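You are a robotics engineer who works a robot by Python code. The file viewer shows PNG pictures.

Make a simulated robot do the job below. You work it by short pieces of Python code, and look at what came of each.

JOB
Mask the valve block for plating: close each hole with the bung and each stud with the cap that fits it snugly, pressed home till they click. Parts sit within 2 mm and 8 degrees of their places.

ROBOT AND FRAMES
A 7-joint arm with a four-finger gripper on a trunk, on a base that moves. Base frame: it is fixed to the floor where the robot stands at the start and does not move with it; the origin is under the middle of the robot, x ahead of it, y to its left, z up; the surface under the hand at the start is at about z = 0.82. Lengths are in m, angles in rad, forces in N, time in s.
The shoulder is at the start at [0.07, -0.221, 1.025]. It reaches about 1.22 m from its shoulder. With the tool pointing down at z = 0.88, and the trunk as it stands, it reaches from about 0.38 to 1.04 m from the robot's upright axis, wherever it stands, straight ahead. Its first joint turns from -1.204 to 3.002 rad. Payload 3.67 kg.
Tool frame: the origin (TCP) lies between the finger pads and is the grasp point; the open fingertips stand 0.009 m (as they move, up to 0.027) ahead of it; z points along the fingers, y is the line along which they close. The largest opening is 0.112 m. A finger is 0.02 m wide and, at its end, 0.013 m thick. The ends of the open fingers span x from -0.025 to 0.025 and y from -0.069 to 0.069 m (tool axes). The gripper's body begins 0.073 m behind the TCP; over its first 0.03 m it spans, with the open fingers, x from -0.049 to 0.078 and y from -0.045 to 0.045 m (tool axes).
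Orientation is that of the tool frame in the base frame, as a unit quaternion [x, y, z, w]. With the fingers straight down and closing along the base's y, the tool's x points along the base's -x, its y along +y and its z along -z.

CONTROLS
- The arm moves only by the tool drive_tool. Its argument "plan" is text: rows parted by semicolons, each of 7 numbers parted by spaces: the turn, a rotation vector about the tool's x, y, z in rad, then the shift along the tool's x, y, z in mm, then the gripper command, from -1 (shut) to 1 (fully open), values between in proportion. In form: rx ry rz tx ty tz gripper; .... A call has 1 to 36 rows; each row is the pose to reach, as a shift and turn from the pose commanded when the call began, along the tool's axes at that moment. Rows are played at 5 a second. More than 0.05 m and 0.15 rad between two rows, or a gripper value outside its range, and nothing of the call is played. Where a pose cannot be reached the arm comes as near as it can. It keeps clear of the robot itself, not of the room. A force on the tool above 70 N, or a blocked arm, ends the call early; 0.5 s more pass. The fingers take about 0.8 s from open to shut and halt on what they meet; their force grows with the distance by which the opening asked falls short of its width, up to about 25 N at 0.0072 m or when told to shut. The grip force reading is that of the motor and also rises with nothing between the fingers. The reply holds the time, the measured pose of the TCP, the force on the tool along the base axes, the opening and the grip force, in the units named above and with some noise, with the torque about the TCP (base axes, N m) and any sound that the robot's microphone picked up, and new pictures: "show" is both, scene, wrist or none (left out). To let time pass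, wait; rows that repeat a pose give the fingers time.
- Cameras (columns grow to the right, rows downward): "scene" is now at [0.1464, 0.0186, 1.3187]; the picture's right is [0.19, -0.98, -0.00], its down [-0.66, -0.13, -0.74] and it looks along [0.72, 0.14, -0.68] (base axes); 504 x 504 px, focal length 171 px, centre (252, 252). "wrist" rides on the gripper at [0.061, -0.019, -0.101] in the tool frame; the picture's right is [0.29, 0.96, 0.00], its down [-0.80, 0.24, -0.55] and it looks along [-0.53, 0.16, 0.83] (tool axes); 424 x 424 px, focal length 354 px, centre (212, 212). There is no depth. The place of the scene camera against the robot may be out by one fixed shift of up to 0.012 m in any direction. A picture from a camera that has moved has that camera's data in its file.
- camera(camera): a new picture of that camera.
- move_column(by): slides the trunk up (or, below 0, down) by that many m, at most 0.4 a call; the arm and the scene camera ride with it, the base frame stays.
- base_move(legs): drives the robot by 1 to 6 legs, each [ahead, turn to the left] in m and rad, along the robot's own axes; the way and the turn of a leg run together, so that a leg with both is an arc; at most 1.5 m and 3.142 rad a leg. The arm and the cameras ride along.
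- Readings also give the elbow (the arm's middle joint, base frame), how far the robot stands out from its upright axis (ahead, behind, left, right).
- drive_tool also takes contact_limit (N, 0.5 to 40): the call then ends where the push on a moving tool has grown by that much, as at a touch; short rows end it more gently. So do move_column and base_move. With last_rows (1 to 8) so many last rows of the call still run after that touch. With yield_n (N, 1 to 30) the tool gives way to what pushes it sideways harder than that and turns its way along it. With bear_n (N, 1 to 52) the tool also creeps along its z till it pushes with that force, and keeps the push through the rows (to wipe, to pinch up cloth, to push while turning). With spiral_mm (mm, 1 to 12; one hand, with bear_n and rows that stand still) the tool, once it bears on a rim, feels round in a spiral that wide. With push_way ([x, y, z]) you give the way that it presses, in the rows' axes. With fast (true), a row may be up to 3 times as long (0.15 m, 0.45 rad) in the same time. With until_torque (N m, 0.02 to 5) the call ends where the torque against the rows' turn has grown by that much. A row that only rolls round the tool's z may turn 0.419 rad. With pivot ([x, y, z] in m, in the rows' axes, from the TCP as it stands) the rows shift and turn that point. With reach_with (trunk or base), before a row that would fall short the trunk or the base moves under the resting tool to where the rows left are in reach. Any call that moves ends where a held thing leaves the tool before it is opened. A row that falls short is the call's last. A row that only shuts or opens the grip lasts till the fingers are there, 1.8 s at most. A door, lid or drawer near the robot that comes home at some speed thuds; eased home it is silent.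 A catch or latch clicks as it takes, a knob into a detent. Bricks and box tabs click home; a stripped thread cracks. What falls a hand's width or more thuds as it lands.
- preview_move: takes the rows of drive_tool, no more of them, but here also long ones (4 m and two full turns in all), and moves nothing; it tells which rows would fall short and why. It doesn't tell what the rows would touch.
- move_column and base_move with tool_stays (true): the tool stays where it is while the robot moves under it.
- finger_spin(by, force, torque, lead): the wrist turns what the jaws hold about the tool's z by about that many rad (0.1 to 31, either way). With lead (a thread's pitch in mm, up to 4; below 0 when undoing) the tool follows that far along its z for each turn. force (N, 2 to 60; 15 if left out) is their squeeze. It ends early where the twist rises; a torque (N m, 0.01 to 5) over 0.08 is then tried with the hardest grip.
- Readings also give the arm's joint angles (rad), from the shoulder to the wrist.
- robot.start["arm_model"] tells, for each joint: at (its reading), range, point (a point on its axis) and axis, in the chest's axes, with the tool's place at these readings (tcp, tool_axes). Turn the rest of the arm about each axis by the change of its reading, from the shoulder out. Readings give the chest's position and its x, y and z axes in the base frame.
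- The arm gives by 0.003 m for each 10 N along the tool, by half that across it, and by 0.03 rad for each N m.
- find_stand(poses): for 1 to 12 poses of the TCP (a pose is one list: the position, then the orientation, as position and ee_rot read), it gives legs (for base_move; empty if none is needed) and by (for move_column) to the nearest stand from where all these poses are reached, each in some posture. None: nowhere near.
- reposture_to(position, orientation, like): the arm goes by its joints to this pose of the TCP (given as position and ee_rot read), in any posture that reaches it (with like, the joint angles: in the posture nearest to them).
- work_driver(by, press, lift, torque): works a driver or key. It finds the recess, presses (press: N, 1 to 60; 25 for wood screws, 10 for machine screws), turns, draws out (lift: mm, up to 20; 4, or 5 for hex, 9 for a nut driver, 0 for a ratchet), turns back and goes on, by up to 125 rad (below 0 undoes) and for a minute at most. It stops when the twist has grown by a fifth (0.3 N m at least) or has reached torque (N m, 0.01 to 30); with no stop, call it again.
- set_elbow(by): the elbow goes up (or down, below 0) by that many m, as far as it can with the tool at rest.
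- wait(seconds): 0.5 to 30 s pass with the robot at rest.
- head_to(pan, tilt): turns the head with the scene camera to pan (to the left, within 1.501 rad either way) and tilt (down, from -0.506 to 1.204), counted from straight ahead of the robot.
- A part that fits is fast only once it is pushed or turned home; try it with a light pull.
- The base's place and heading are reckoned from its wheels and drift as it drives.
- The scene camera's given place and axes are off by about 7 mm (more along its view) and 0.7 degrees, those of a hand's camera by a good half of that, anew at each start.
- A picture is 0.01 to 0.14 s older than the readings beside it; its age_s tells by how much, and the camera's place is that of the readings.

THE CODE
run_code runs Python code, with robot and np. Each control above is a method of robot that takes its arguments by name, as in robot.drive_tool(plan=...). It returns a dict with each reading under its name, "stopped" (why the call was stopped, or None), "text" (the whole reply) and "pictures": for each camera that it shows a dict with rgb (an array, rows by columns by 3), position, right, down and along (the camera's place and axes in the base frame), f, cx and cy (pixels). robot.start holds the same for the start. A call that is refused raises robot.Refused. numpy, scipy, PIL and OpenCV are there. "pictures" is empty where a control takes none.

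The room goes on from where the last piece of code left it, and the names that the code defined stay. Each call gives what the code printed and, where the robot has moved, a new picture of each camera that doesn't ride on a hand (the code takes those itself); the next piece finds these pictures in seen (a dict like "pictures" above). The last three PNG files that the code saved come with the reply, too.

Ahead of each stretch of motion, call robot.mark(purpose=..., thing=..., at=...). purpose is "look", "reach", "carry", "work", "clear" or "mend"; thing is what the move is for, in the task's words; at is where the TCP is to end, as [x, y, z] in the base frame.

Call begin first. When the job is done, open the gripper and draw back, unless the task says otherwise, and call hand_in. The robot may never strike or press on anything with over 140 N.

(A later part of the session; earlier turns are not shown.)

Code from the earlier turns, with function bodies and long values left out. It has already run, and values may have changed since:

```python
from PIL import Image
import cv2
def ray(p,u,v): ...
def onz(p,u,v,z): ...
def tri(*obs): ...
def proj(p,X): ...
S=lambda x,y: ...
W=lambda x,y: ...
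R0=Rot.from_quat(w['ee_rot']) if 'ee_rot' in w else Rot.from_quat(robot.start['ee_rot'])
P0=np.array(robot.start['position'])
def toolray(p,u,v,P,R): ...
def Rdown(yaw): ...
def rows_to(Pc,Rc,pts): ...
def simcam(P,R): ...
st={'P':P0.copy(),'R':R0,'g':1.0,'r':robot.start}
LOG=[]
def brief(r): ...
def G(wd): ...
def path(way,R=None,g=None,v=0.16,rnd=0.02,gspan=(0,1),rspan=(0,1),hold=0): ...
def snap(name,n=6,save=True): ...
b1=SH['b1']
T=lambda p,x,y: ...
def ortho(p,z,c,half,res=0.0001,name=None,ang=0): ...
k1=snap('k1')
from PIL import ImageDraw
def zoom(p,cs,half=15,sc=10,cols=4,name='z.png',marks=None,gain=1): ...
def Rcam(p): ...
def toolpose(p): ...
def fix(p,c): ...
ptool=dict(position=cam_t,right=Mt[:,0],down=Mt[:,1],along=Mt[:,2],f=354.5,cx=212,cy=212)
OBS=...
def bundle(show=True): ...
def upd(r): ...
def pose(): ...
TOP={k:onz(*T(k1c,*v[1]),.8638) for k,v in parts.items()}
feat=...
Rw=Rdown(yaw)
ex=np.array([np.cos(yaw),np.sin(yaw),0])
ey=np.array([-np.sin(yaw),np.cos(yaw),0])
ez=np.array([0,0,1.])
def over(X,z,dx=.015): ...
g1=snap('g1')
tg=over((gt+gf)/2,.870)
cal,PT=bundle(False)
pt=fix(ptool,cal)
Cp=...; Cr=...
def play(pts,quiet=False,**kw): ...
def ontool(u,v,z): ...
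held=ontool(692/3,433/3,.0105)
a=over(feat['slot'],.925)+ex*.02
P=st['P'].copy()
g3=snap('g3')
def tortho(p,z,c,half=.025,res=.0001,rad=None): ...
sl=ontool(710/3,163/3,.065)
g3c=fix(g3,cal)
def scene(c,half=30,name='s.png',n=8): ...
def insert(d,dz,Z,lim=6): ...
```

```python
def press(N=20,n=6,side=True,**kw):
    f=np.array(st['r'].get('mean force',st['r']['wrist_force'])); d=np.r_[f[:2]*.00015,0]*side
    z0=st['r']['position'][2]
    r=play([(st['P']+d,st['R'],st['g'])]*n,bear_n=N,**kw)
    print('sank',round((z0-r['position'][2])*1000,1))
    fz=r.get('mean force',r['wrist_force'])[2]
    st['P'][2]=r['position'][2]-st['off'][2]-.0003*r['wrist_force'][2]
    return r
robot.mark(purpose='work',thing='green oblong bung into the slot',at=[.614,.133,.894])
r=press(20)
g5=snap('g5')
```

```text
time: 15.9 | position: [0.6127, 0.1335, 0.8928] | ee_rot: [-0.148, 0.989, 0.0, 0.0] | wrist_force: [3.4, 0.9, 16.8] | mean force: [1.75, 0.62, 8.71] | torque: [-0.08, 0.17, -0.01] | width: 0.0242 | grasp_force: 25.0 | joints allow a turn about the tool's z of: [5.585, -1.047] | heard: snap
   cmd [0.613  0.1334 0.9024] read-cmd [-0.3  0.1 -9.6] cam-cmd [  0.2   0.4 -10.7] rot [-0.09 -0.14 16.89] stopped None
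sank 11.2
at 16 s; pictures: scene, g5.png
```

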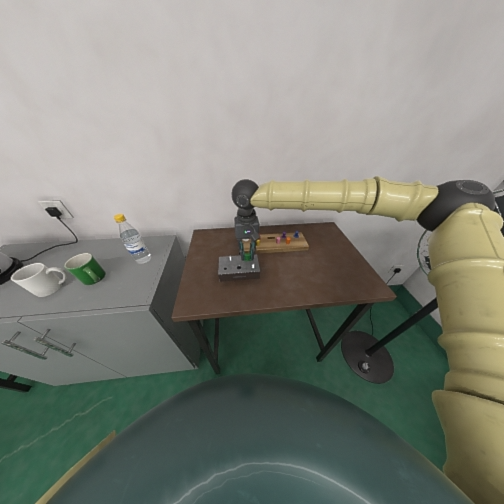

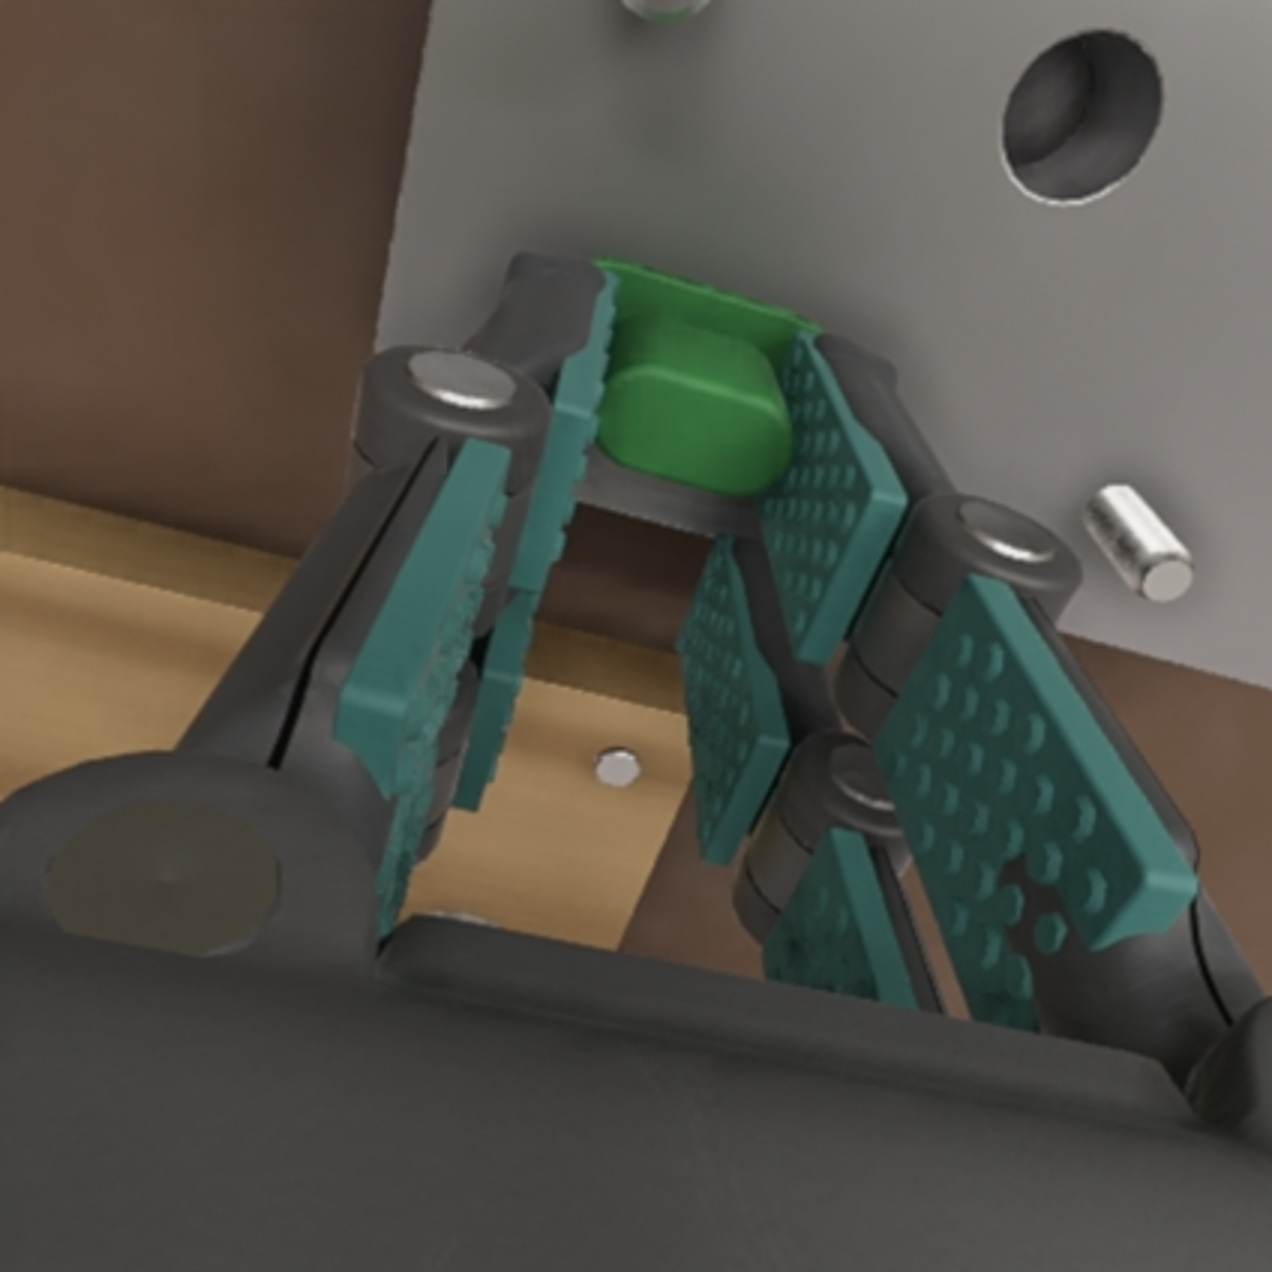

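```python
def pull(N=3.5):
    fz=st['r']['wrist_force'][2]; d=.0003*(fz+N); z0=st['r']['position'][2]; P=st['P'].copy()
    r=play([(P+ez*d*k,st['R'],st['g']) for k in(.5,.8,1,1,1)],contact_limit=min(40,fz+N+2))
    print('rose',round((r['position'][2]-z0)*1000,1))
    if r['stopped']: st['P'][2]=r['position'][2]-st['off'][2]-.0003*r['wrist_force'][2]
    return r
r=pull()
```

```text
time: 17.1 | position: [0.6127, 0.1335, 0.8928] | ee_rot: [-0.148, 0.989, 0.0, 0.001] | wrist_force: [2.2, 0.6, 1.2] | mean force: [3.05, 0.99, 1.76] | torque: [0.02, -0.03, -0.02] | width: 0.0242 | grasp_force: 24.6 | joints allow a turn about the tool's z of: [5.585, -1.047]
   cmd [0.613  0.1334 0.8923] read-cmd [-0.3  0.1  0.5] cam-cmd [ 0.1  0.4 -0.5] rot [-0.09 -0.25 16.89] stopped None
rose 0.0
at 17 s; pictures: scene
```

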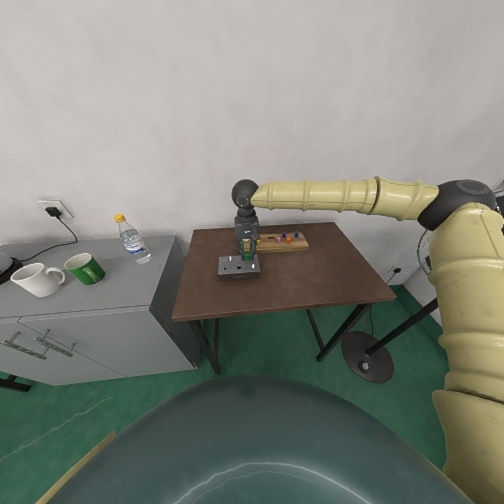

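```python
st['P'][2]=.891
r=pull(4)
```

```text
time: 18.3 | position: [0.6126, 0.1335, 0.8929] | ee_rot: [-0.149, 0.989, 0.001, 0.002] | wrist_force: [3.5, 0.6, -2.4] | mean force: [2.75, 1.62, -2.79] | torque: [0.05, -0.08, -0.02] | width: 0.0242 | grasp_force: 25.2 | joints allow a turn about the tool's z of: [5.585, -1.047]
   cmd [0.613  0.1334 0.8926] read-cmd [-0.4  0.1  0.3] cam-cmd [0.8 1.7 0.3] rot [ 0.1  -0.24 17.02] stopped None
rose 0.1
at 18 s; pictures: scene
```

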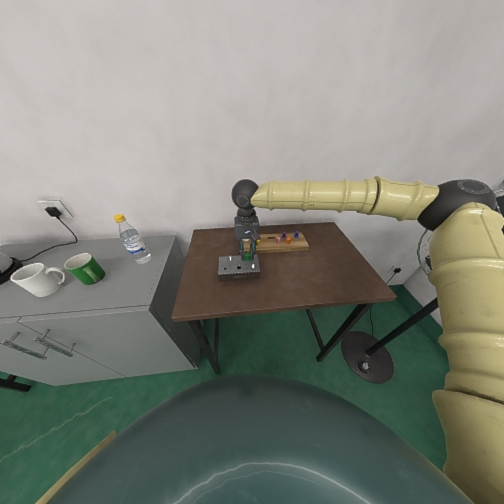

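```python
def release(wd,thing):
    robot.mark(purpose='clear',thing=thing,at=(st['P']+ez*.04).tolist())
    play([(st['P']-ez*.0008,st['R'],G(wd))]*2)
release(.036,'green oblong bung')
blue=PT['ptop']-ey*.0605
robot.mark(purpose='reach',thing='blue bung',at=over(blue,.869).tolist())
play(path([st['P']+ez*.045,over(blue,.90)-ey*.001],Rw,v=0.17,rnd=.025))
u1=snap('u1')
```

```text
time: 19.1 | position: [0.6121, 0.1342, 0.8929] | ee_rot: [-0.149, 0.989, 0.001, 0.002] | wrist_force: [-0.5, -0.1, 0.2] | torque: [0.01, 0.01, 0.01] | width: 0.0355 | grasp_force: 0.1 | joints allow a turn about the tool's z of: [5.585, -1.047]
   cmd [0.613  0.1334 0.8918] read-cmd [-0.9  0.8  1.1] cam-cmd [-2.3  1.5  0.6] rot [-0.1  -0.24 16.96] stopped None
time: 23.0 | position: [0.8304, -0.0555, 0.9021] | ee_rot: [-0.149, 0.989, 0.001, 0.002] | wrist_force: [0.5, 0.2, 1.1] | torque: [0.01, 0.0, 0.03] | width: 0.0355 | grasp_force: 0.0 | joints allow a turn about the tool's z of: [5.934, -0.524]
   cmd [ 0.83   -0.0568  0.9   ] read-cmd [0.4 1.3 2.1] cam-cmd [-0.   1.9  0.4] rot [ 0.01 -0.24 16.95] stopped None
at 23 s; pictures: scene, u1.png
```

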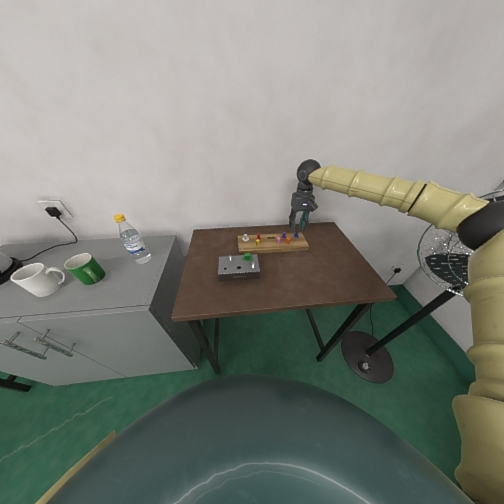

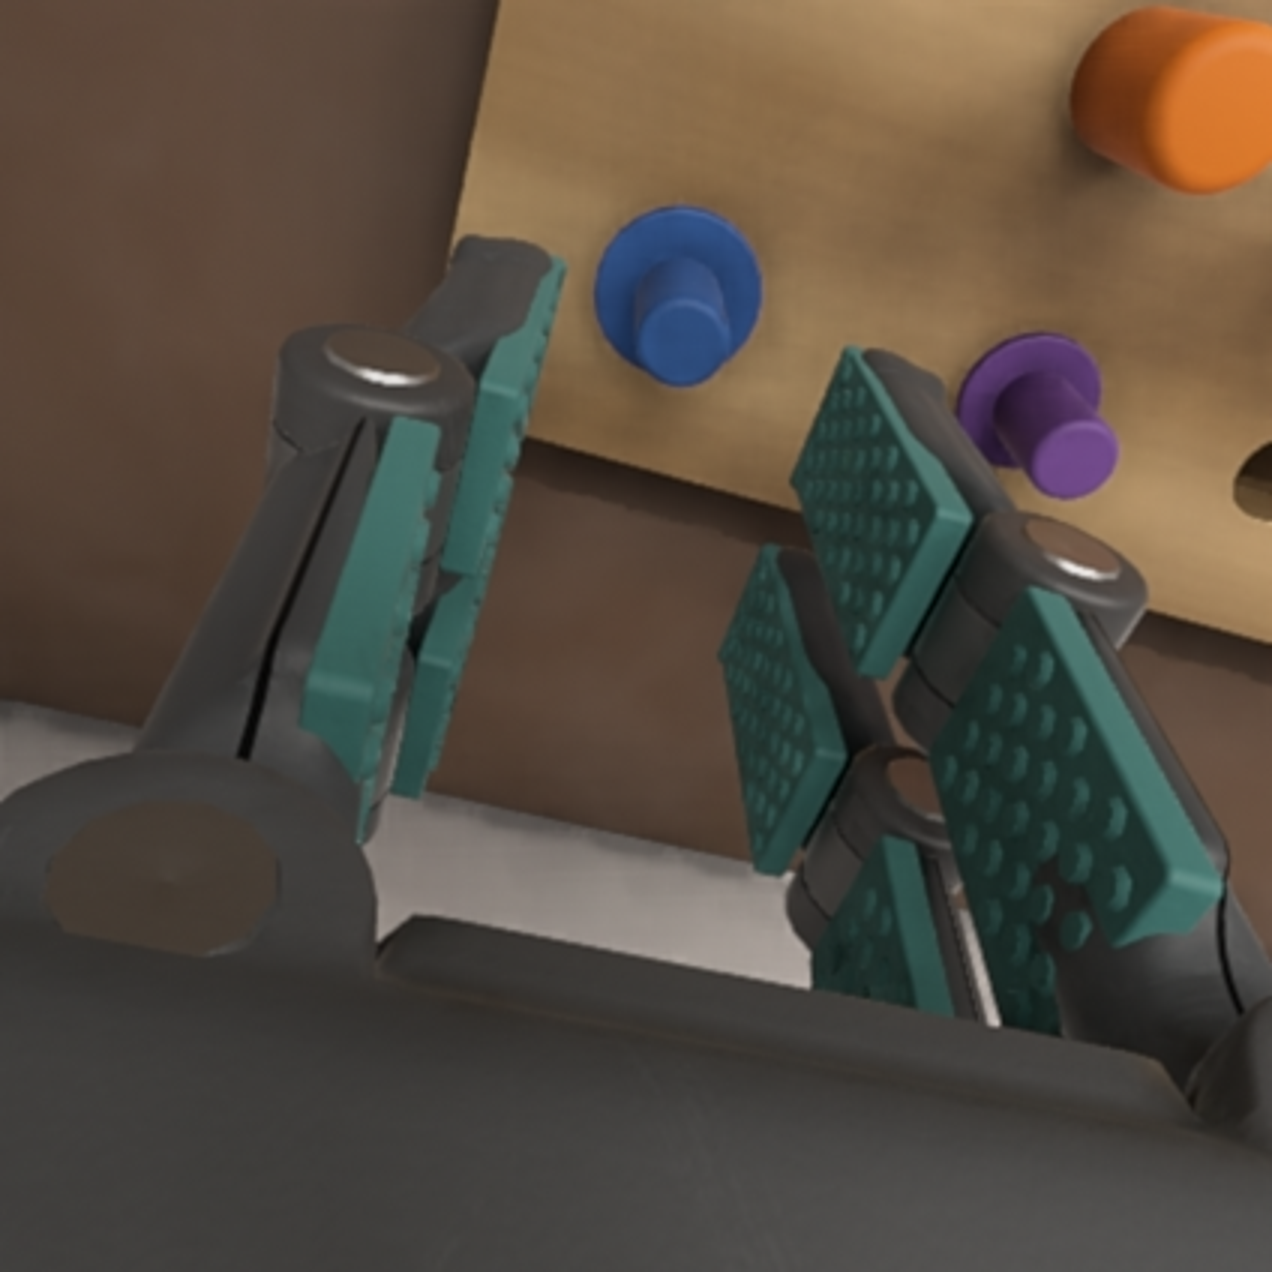

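```python
bf=ontool(679/3,291/3,.062); bt=ontool(682/3,343/3,.041); print(bf,bt)
print('green flange',ontool(668/3,299/3,.0635),ontool(671/3,349/3,.0425))
row1=[tortho(u1,.062,bf,.02,rad=.013),tortho(u1,.062,ontool(1030/3,400/3,.062),.02,rad=.0115),tortho(g1,.0635,ontool(1019/3,405/3,.0635),.02,rad=.010)]
row2=[tortho(g5,.032,ontool(1083/3,118/3,.032),.02,rad=.009),tortho(g3,.065,sl,.02,rad=(.018,.007)),tortho(b1,.0647,ontool(1032.5/3,463.5/3,.0647),.02,rad=.006)]
row3=[tortho(g1,.0635,ontool(668/3,299/3,.0635)+[0,.005,0],.02,rad=(.017,.011)),tortho(g5,.0135,ontool(1167/3,580/3,.0135),.02,rad=.0035),tortho(b1,.046,ontool(441/3,319/3,.046),.02,rad=.006)]
Image.fromarray(np.vstack([np.hstack(x) for x in(row1,row2,row3)])).save('o.png')
```

```text
[ 0.0163 -0.      0.062 ] [0.0151 0.0001 0.041 ]
green flange [ 0.0143 -0.0011  0.0635] [ 0.0133 -0.0009  0.0425]
at 23 s; pictures: o.png
```

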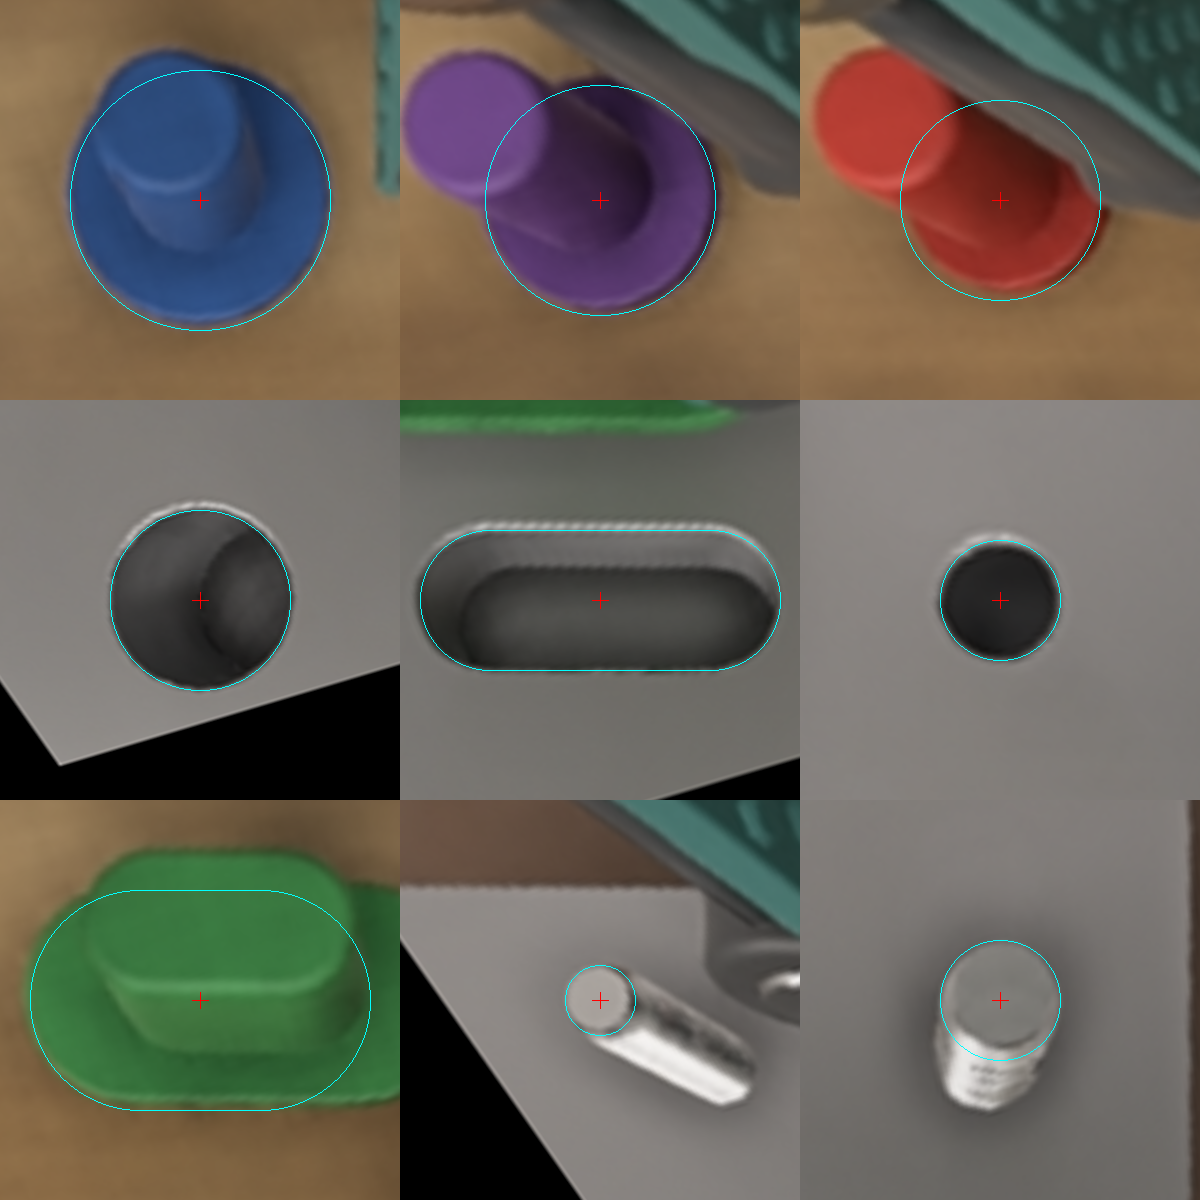

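```python
def grab(d,zread,wd):
    P=st['P']+st['R'].apply([d[0],d[1],0]); P[2]+=zread-st['r']['position'][2]
    r=play(path([P],None,G(wd),v=0.05),contact_limit=6)
    if r['stopped'] is None: r=play([(st['P'],st['R'],-1)])
    return r
r=grab([.0003,0],.8698,.026)
u2=snap('u2')
```

```text
time: 24.9 | position: [0.8295, -0.0551, 0.8687] | ee_rot: [-0.149, 0.989, 0.001, 0.001] | wrist_force: [0.3, -0.3, -0.4] | torque: [-0.01, -0.02, -0.01] | width: 0.0269 | grasp_force: 0.0 | joints allow a turn about the tool's z of: [5.934, -0.524]
   cmd [ 0.8297 -0.0569  0.8677] read-cmd [-0.2  1.8  1. ] cam-cmd [ 0.2  1.7 -0.1] rot [ 0.05 -0.09 16.91] stopped None
time: 25.5 | position: [0.8301, -0.0555, 0.8697] | ee_rot: [-0.149, 0.989, 0.001, 0.001] | wrist_force: [-0.4, 0.4, 2.9] | mean force: [-0.31, 0.24, 1.91] | torque: [-0.04, -0.01, -0.04] | width: 0.0132 | grasp_force: 24.4 | joints allow a turn about the tool's z of: [5.934, -0.524]
   cmd [ 0.8297 -0.0569  0.8677] read-cmd [0.4 1.4 2. ] cam-cmd [0.6 1.7 2.2] rot [ 0.11 -0.05 16.86] stopped None
at 26 s; pictures: scene, u2.png
```

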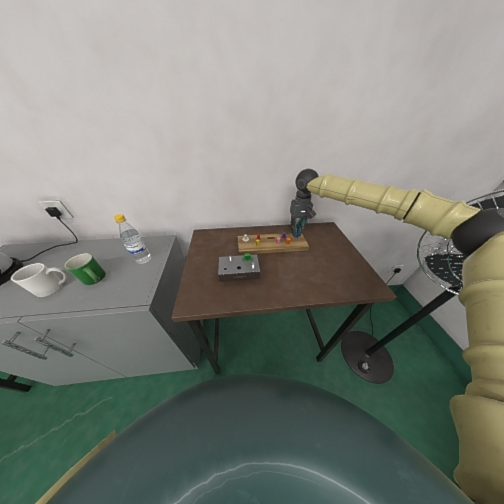

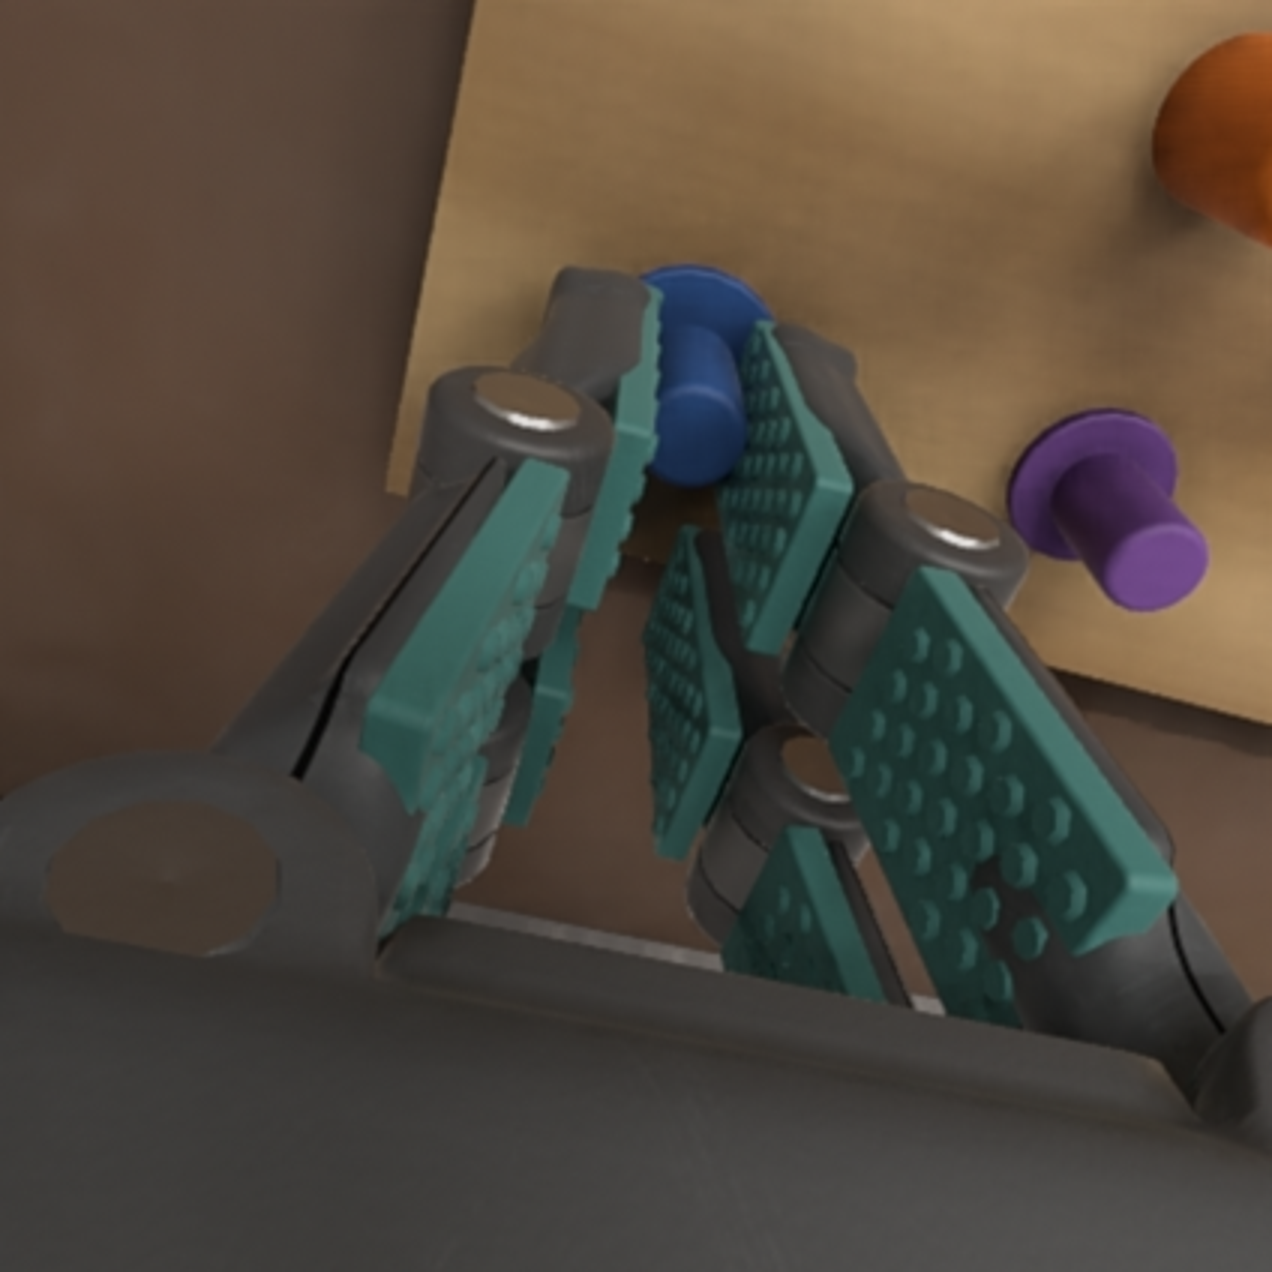

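```python
def axis(deg): return np.array([np.cos(np.radians(deg)),np.sin(np.radians(deg)),0])
def at(X,z,deg,dx=.015):
    P=np.array(X)+axis(deg)*dx; P[2]=z; return P
a=at(feat['h18'],.923,37,.033)
robot.mark(purpose='carry',thing='blue bung',at=at(feat['h18'],.892,37).tolist())
P=st['P'].copy(); u=(P-a)*[1,1,0]; u/=np.linalg.norm(u)
play(path([P+ez*.062,a+u*.02+ez*.02,a],Rdown(np.radians(37)),v=0.17,rnd=.03,rspan=(.15,.95)))
u3=snap('u3')
```

```text
time: 29.4 | position: [0.5749, 0.1716, 0.9245] | ee_rot: [-0.315, 0.949, 0.0, 0.001] | wrist_force: [0.2, 0.0, -1.0] | torque: [0.04, -0.02, 0.0] | width: 0.0132 | grasp_force: 24.5 | joints allow a turn about the tool's z of: [5.76, -0.873]
   cmd [0.5743 0.1709 0.923 ] read-cmd [0.6 0.7 1.5] cam-cmd [-0.1  1.9  0.1] rot [-0.16 -0.06 36.55] stopped None
at 29 s; pictures: scene, u3.png
```

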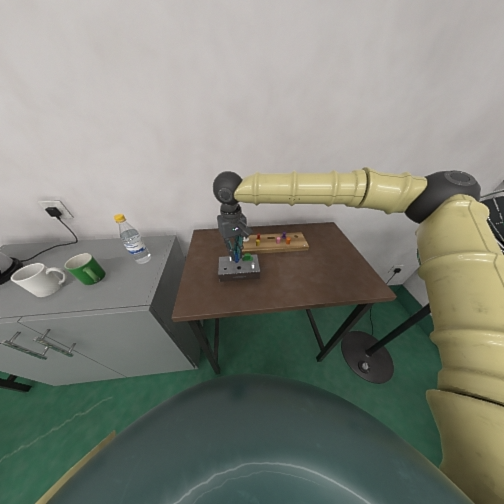

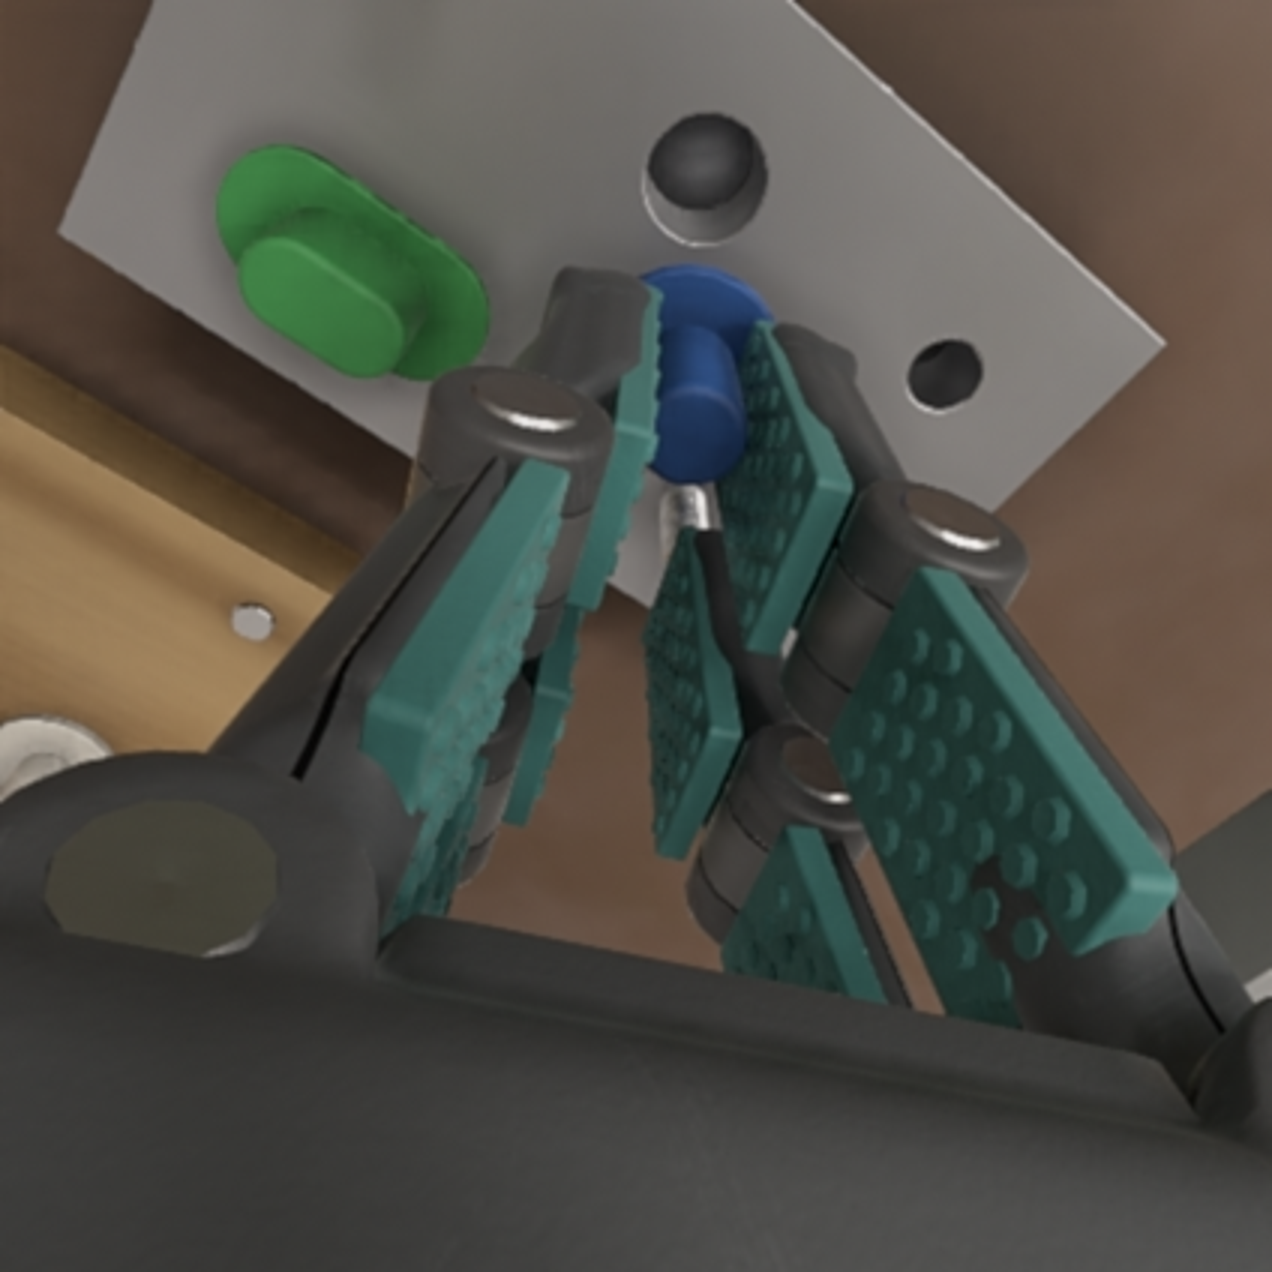

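```python
h=ontool(705/3,179.5/3,.0632); ht=ontool(694.5/3,435/3,.0095); print(h,ht)
Image.fromarray(np.hstack([tortho(u3,.0632,h,.02,rad=.0098),tortho(u3,.0095,ht,.02,rad=.0065),tortho(u3,.030,ht,.02,rad=.0133)])).save('o.png')
print('green handle',ontool(322/3,307/3,.041))
```

```text
[ 0.0327 -0.0012  0.0632] [0.0148 0.0005 0.0095]
green handle [ 0.0057 -0.0489  0.041 ]
at 29 s; pictures: o.png
```

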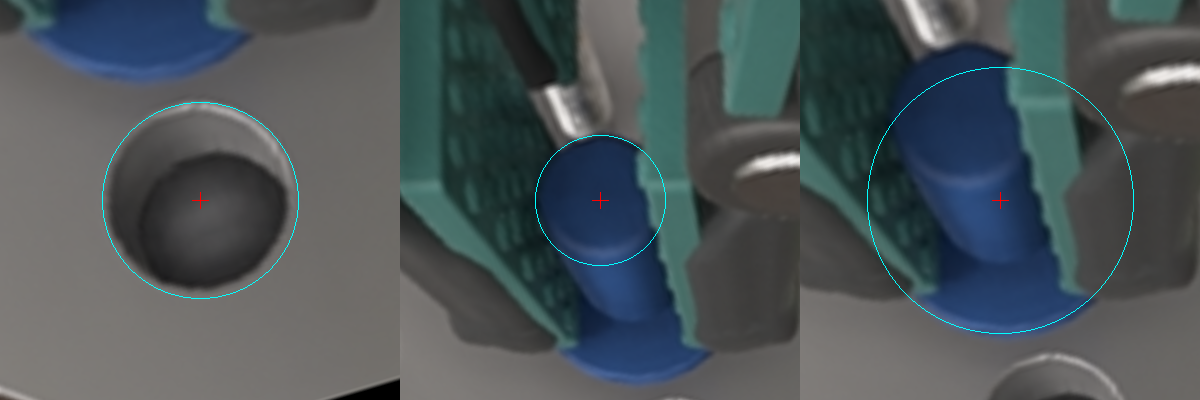

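```python
r=insert([.0170,-.0011],.008,.025,lim=8)
if r['position'][2]<.9035:
    robot.mark(purpose='work',thing='blue bung into the 18 mm hole',at=at(feat['h18'],.892,37).tolist())
    r=press(20,n=7)
u4=snap('u4')
```

```text
time: 31.5 | position: [0.5607, 0.1612, 0.9015] | ee_rot: [-0.319, 0.948, 0.0, 0.001] | wrist_force: [1.2, 0.4, 1.8] | torque: [0.0, 0.03, 0.05] | width: 0.0132 | grasp_force: 25.0 | joints allow a turn about the tool's z of: [5.76, -0.873]
   cmd [0.5614 0.1598 0.898 ] read-cmd [-0.7  1.4  3.5] cam-cmd [-1.1  2.4  0.7] rot [-0.16 -0.16 37.11] stopped None
descended 23.0
time: 33.0 | position: [0.5608, 0.1615, 0.8924] | ee_rot: [-0.319, 0.948, -0.001, -0.002] | wrist_force: [0.1, 0.1, 18.9] | mean force: [0.35, 0.67, 12.89] | torque: [-0.16, 0.27, -0.01] | width: 0.0132 | grasp_force: 24.8 | joints allow a turn about the tool's z of: [5.76, -0.873] | heard: snap
   cmd [0.5615 0.1599 0.898 ] read-cmd [-0.7  1.6 -5.6] cam-cmd [-1.1  1.3 -6.9] rot [-0.2   0.23 37.17] stopped None
sank 9.1
at 33 s; pictures: scene, u4.png
```

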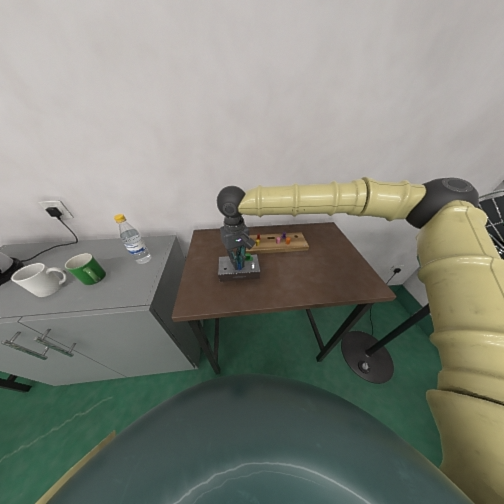

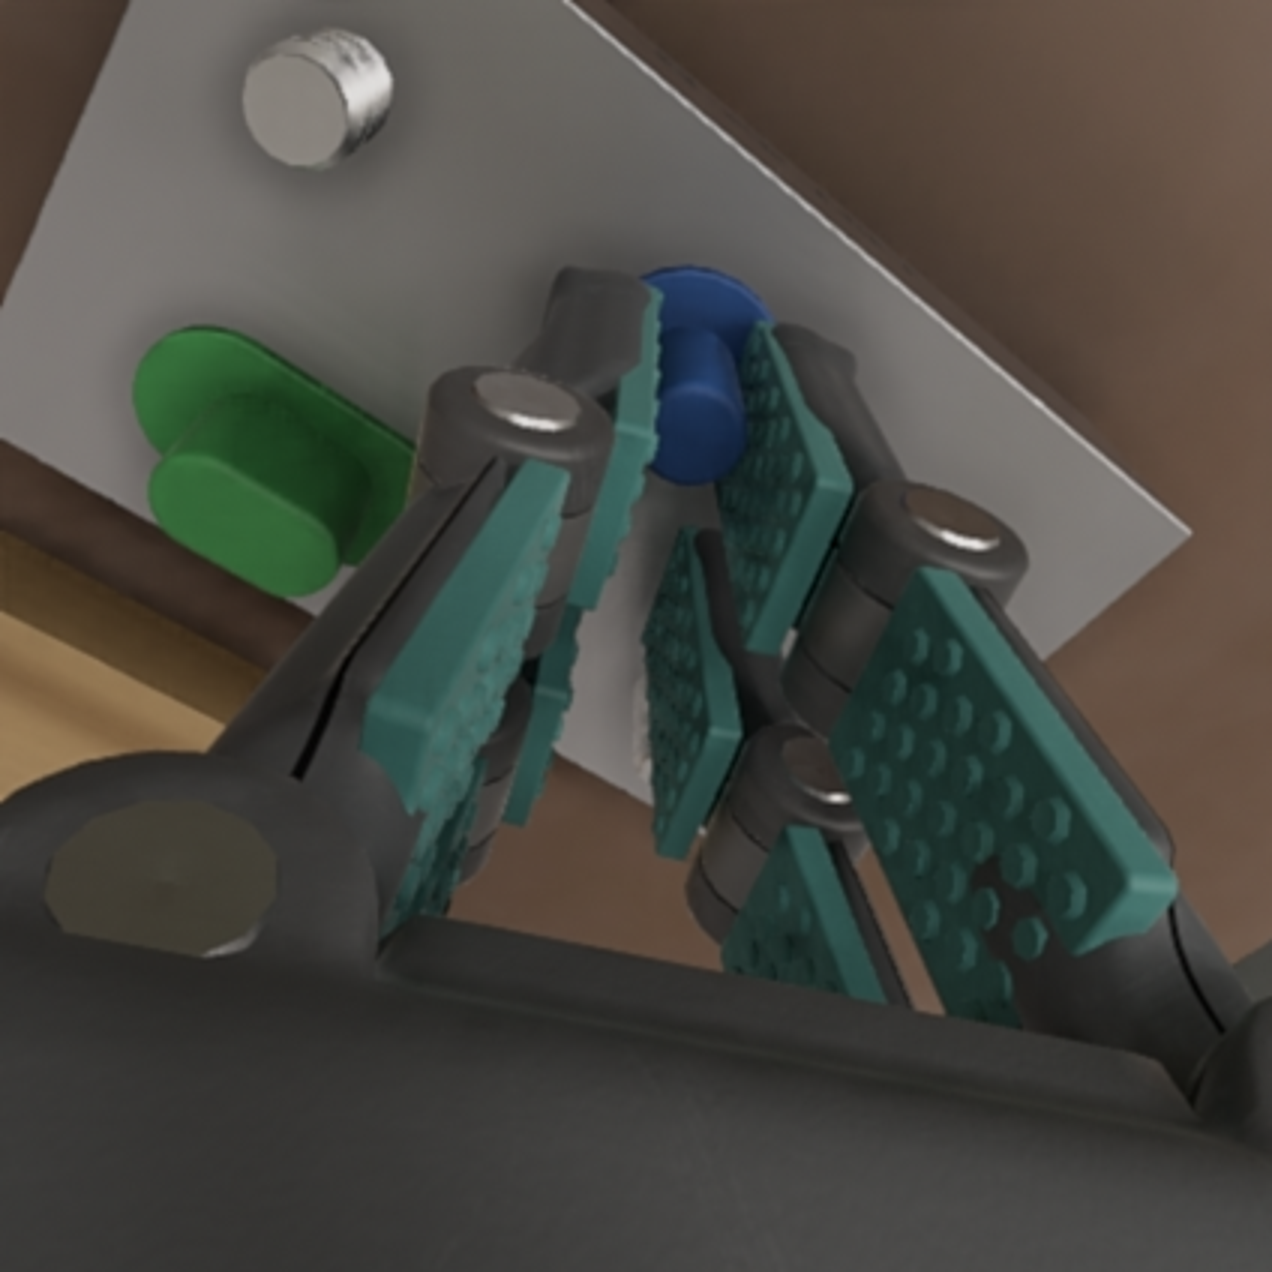

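```python
def pull(N=3,k=.00037):
    fz=st['r']['wrist_force'][2]; d=k*(fz+N); z0=st['r']['position'][2]; P=st['P'].copy()
    r=play([(P+ez*d*j,st['R'],st['g']) for j in(.45,.75,.9,1,1,1)],contact_limit=min(40,fz+N+2.5))
    rose=r['position'][2]-z0; f=r.get('mean force',r['wrist_force'])[2]; print('rose',round(rose*1000,1),'fz',f)
    st['P'][2]=r['position'][2]-.0016-.00035*f
    return f<-1.5 and rose<.0025
if pull():
    release(.025,'blue bung')
    red=PT['rtop']+[0,-.001,0]
    robot.mark(purpose='reach',thing='red bung',at=over(red,.869,.012).tolist())
    play(path([st['P']+ez*.045,over(red,.90,.012)-ey*.0005],Rw,v=0.17,rnd=.025,rspan=(.15,.95)))
    r1=snap('r1')
```

```text
time: 34.4 | position: [0.5608, 0.1615, 0.8925] | ee_rot: [-0.32, 0.948, -0.001, 0.0] | wrist_force: [0.3, -0.8, 0.2] | mean force: [-0.2, -0.25, 0.24] | torque: [-0.03, 0.05, 0.01] | width: 0.0132 | grasp_force: 24.9 | joints allow a turn about the tool's z of: [5.76, -0.873]
   cmd [0.5615 0.1599 0.8933] read-cmd [-0.7  1.6 -0.8] cam-cmd [-1.9  0.7 -1.8] rot [-0.23 -0.03 37.18] stopped None
rose 0.1 fz 0.24
at 34 s; pictures: scene
```

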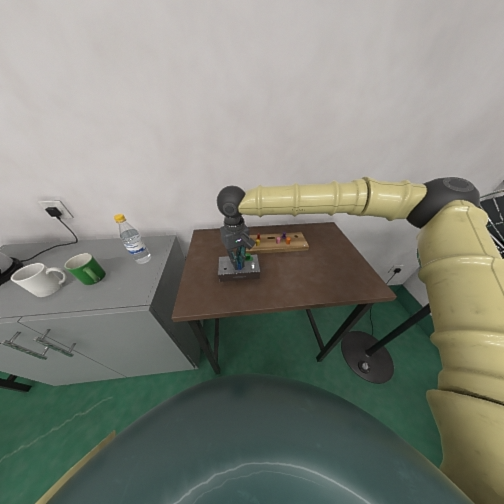

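```python
if pull(3.3,.00044):
    release(.025,'blue bung')
    red=PT['rtop']+[0,-.001,0]
    robot.mark(purpose='reach',thing='red bung',at=over(red,.869,.012).tolist())
    play(path([st['P']+ez*.045,over(red,.90,.012)-ey*.0005],Rw,v=0.17,rnd=.025,rspan=(.15,.95)))
    r1=snap('r1')
```

```text
time: 35.8 | position: [0.5608, 0.1615, 0.8926] | ee_rot: [-0.32, 0.948, -0.001, 0.0] | wrist_force: [-1.7, -0.7, -2.2] | mean force: [-0.89, -0.17, -3.1] | torque: [0.0, 0.01, 0.0] | width: 0.0132 | grasp_force: 25.2 | joints allow a turn about the tool's z of: [5.76, -0.873]
   cmd [0.5615 0.1599 0.8924] read-cmd [-0.7  1.6  0.2] cam-cmd [-1.9  0.7 -0.7] rot [-0.23 -0.09 37.18] stopped None
rose 0.1 fz -3.1
time: 36.6 | position: [0.5608, 0.1605, 0.8931] | ee_rot: [-0.32, 0.948, -0.001, 0.0] | wrist_force: [-0.5, -0.5, -0.3] | torque: [0.0, 0.02, -0.04] | width: 0.025 | grasp_force: 0.1 | joints allow a turn about the tool's z of: [5.76, -0.873]
   cmd [0.5615 0.1599 0.8913] read-cmd [-0.7  0.6  1.8] cam-cmd [-1.1  0.8  1.2] rot [-0.17 -0.07 37.22] stopped None
time: 39.5 | position: [0.7733, 0.1185, 0.9012] | ee_rot: [-0.148, 0.989, 0.001, 0.001] | wrist_force: [0.8, 0.4, 0.3] | torque: [0.0, 0.0, 0.02] | width: 0.025 | grasp_force: 0.0 | joints allow a turn about the tool's z of: [5.76, -0.698]
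   cmd [0.7741 0.1162 0.9   ] read-cmd [-0.8  2.3  1.2] cam-cmd [-1.2  0.2  1.6] rot [ 0.1 -0.1 16.9] stopped None
at 39 s; pictures: scene, r1.png
```

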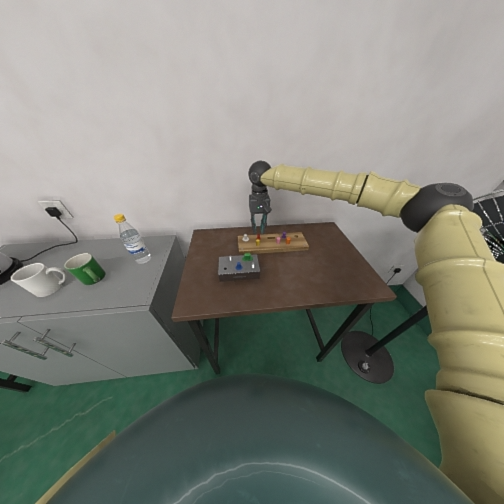

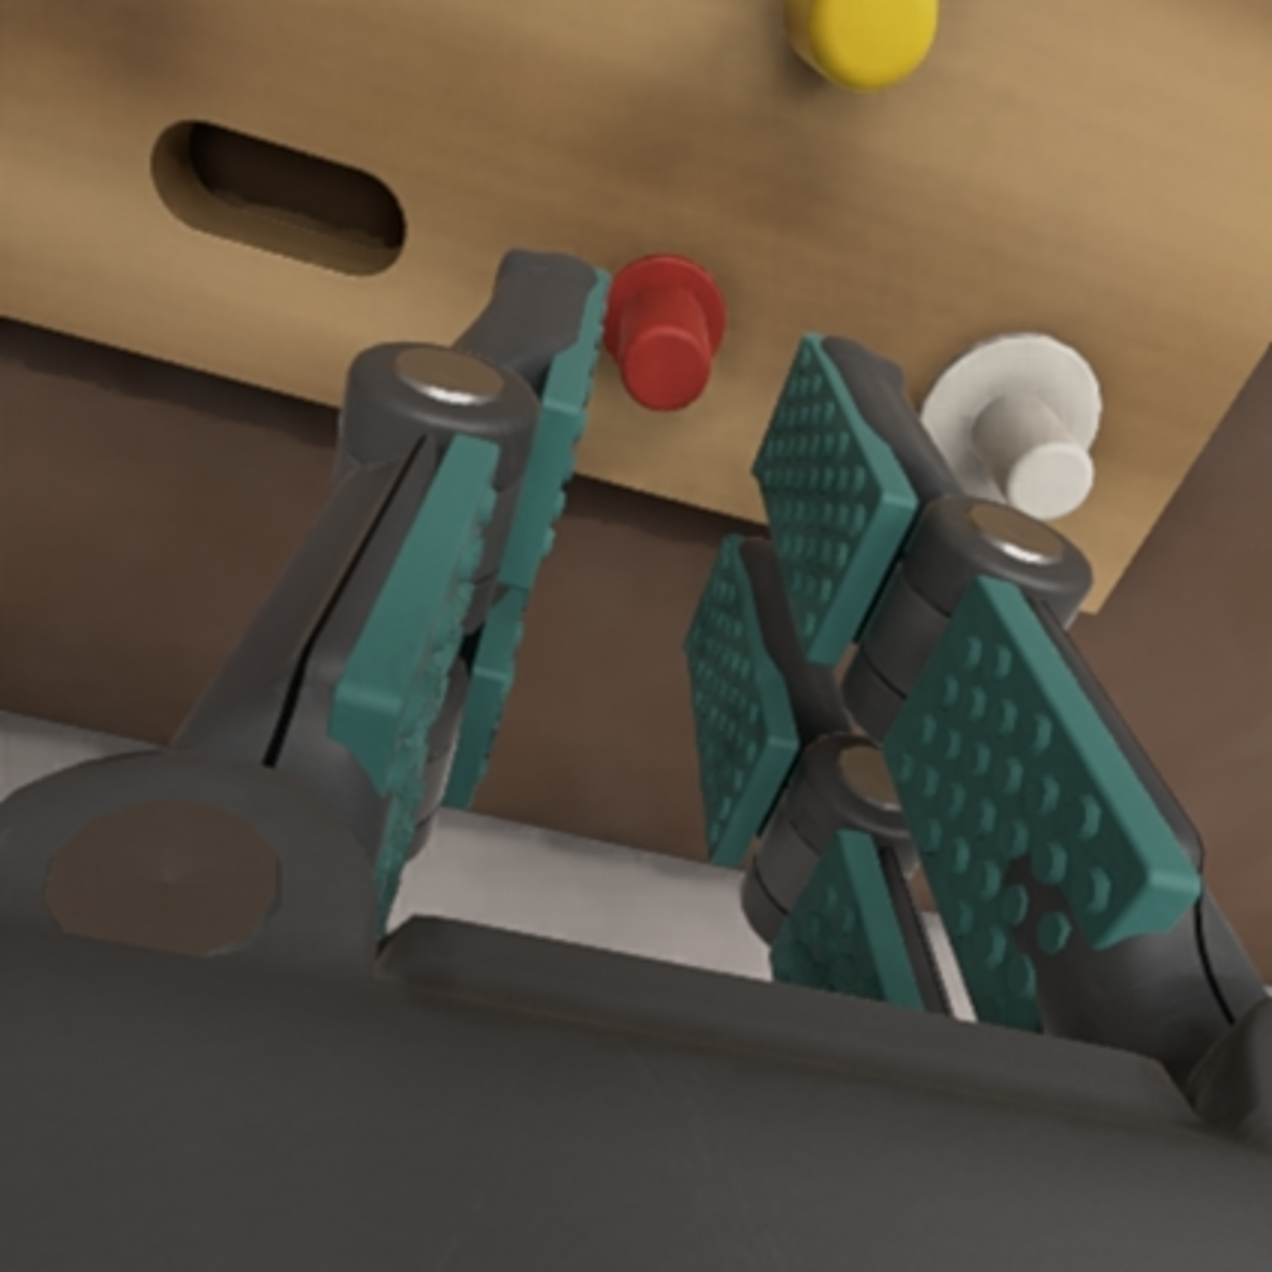

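```python
t=ontool(666/3,369/3,.0408); print(t,ontool(664/3,314/3,.0618))
r=grab([t[0]-.013,t[1]-.0002],.8698,.025)
r2=snap('r2',save=False)
if r['stopped'] is None and .011<r['width']<.015:
    a=at(feat['h12'],.923,0,.013+.014)
    robot.mark(purpose='carry',thing='red bung',at=at(feat['h12'],.892,0,.013).tolist())
    P=st['P'].copy(); u=(P-a)*[1,1,0]; u/=np.linalg.norm(u)
    play(path([P+ez*.062,a+u*.018+ez*.02,a],Rdown(0),v=0.17,rnd=.03,rspan=(.15,.95)))
r3=snap('r3')
```

```text
[ 0.0109 -0.001   0.0408] [ 0.0123 -0.0012  0.0618]
time: 41.2 | position: [0.777, 0.1161, 0.8698] | ee_rot: [-0.148, 0.989, 0.0, 0.001] | wrist_force: [0.5, -0.3, 0.0] | torque: [-0.03, -0.01, -0.01] | width: 0.025 | grasp_force: 0.1 | joints allow a turn about the tool's z of: [5.76, -0.698]
   cmd [0.7765 0.1157 0.8686] read-cmd [0.5 0.4 1.2] cam-cmd [0.3 1.3 2.5] rot [ 0.01 -0.13 16.9 ] stopped None
time: 42.0 | position: [0.7766, 0.1158, 0.8694] | ee_rot: [-0.148, 0.989, 0.0, 0.001] | wrist_force: [0.0, 0.4, -0.8] | mean force: [-0.31, -0.03, 0.08] | torque: [-0.01, -0.03, -0.04] | width: 0.0132 | grasp_force: 25.4 | joints allow a turn about the tool's z of: [5.76, -0.698]
   cmd [0.7765 0.1157 0.8686] read-cmd [0.1 0.1 0.8] cam-cmd [-0.   1.   2.2] rot [ 0.02 -0.12 16.9 ] stopped None
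time: 44.9 | position: [0.5602, 0.1994, 0.9253] | ee_rot: [0.0, 1.0, -0.001, -0.002] | wrist_force: [-0.3, -0.6, -0.4] | torque: [0.02, -0.03, 0.0] | width: 0.0132 | grasp_force: 24.4 | joints allow a turn about the tool's z of: [5.061, -1.571]
   cmd [0.5607 0.1989 0.923 ] read-cmd [-0.5  0.5  2.3] cam-cmd [0.6 1.2 0.3] rot [-0.2   0.21 -0.04] stopped None
at 45 s; pictures: scene, r3.png
```

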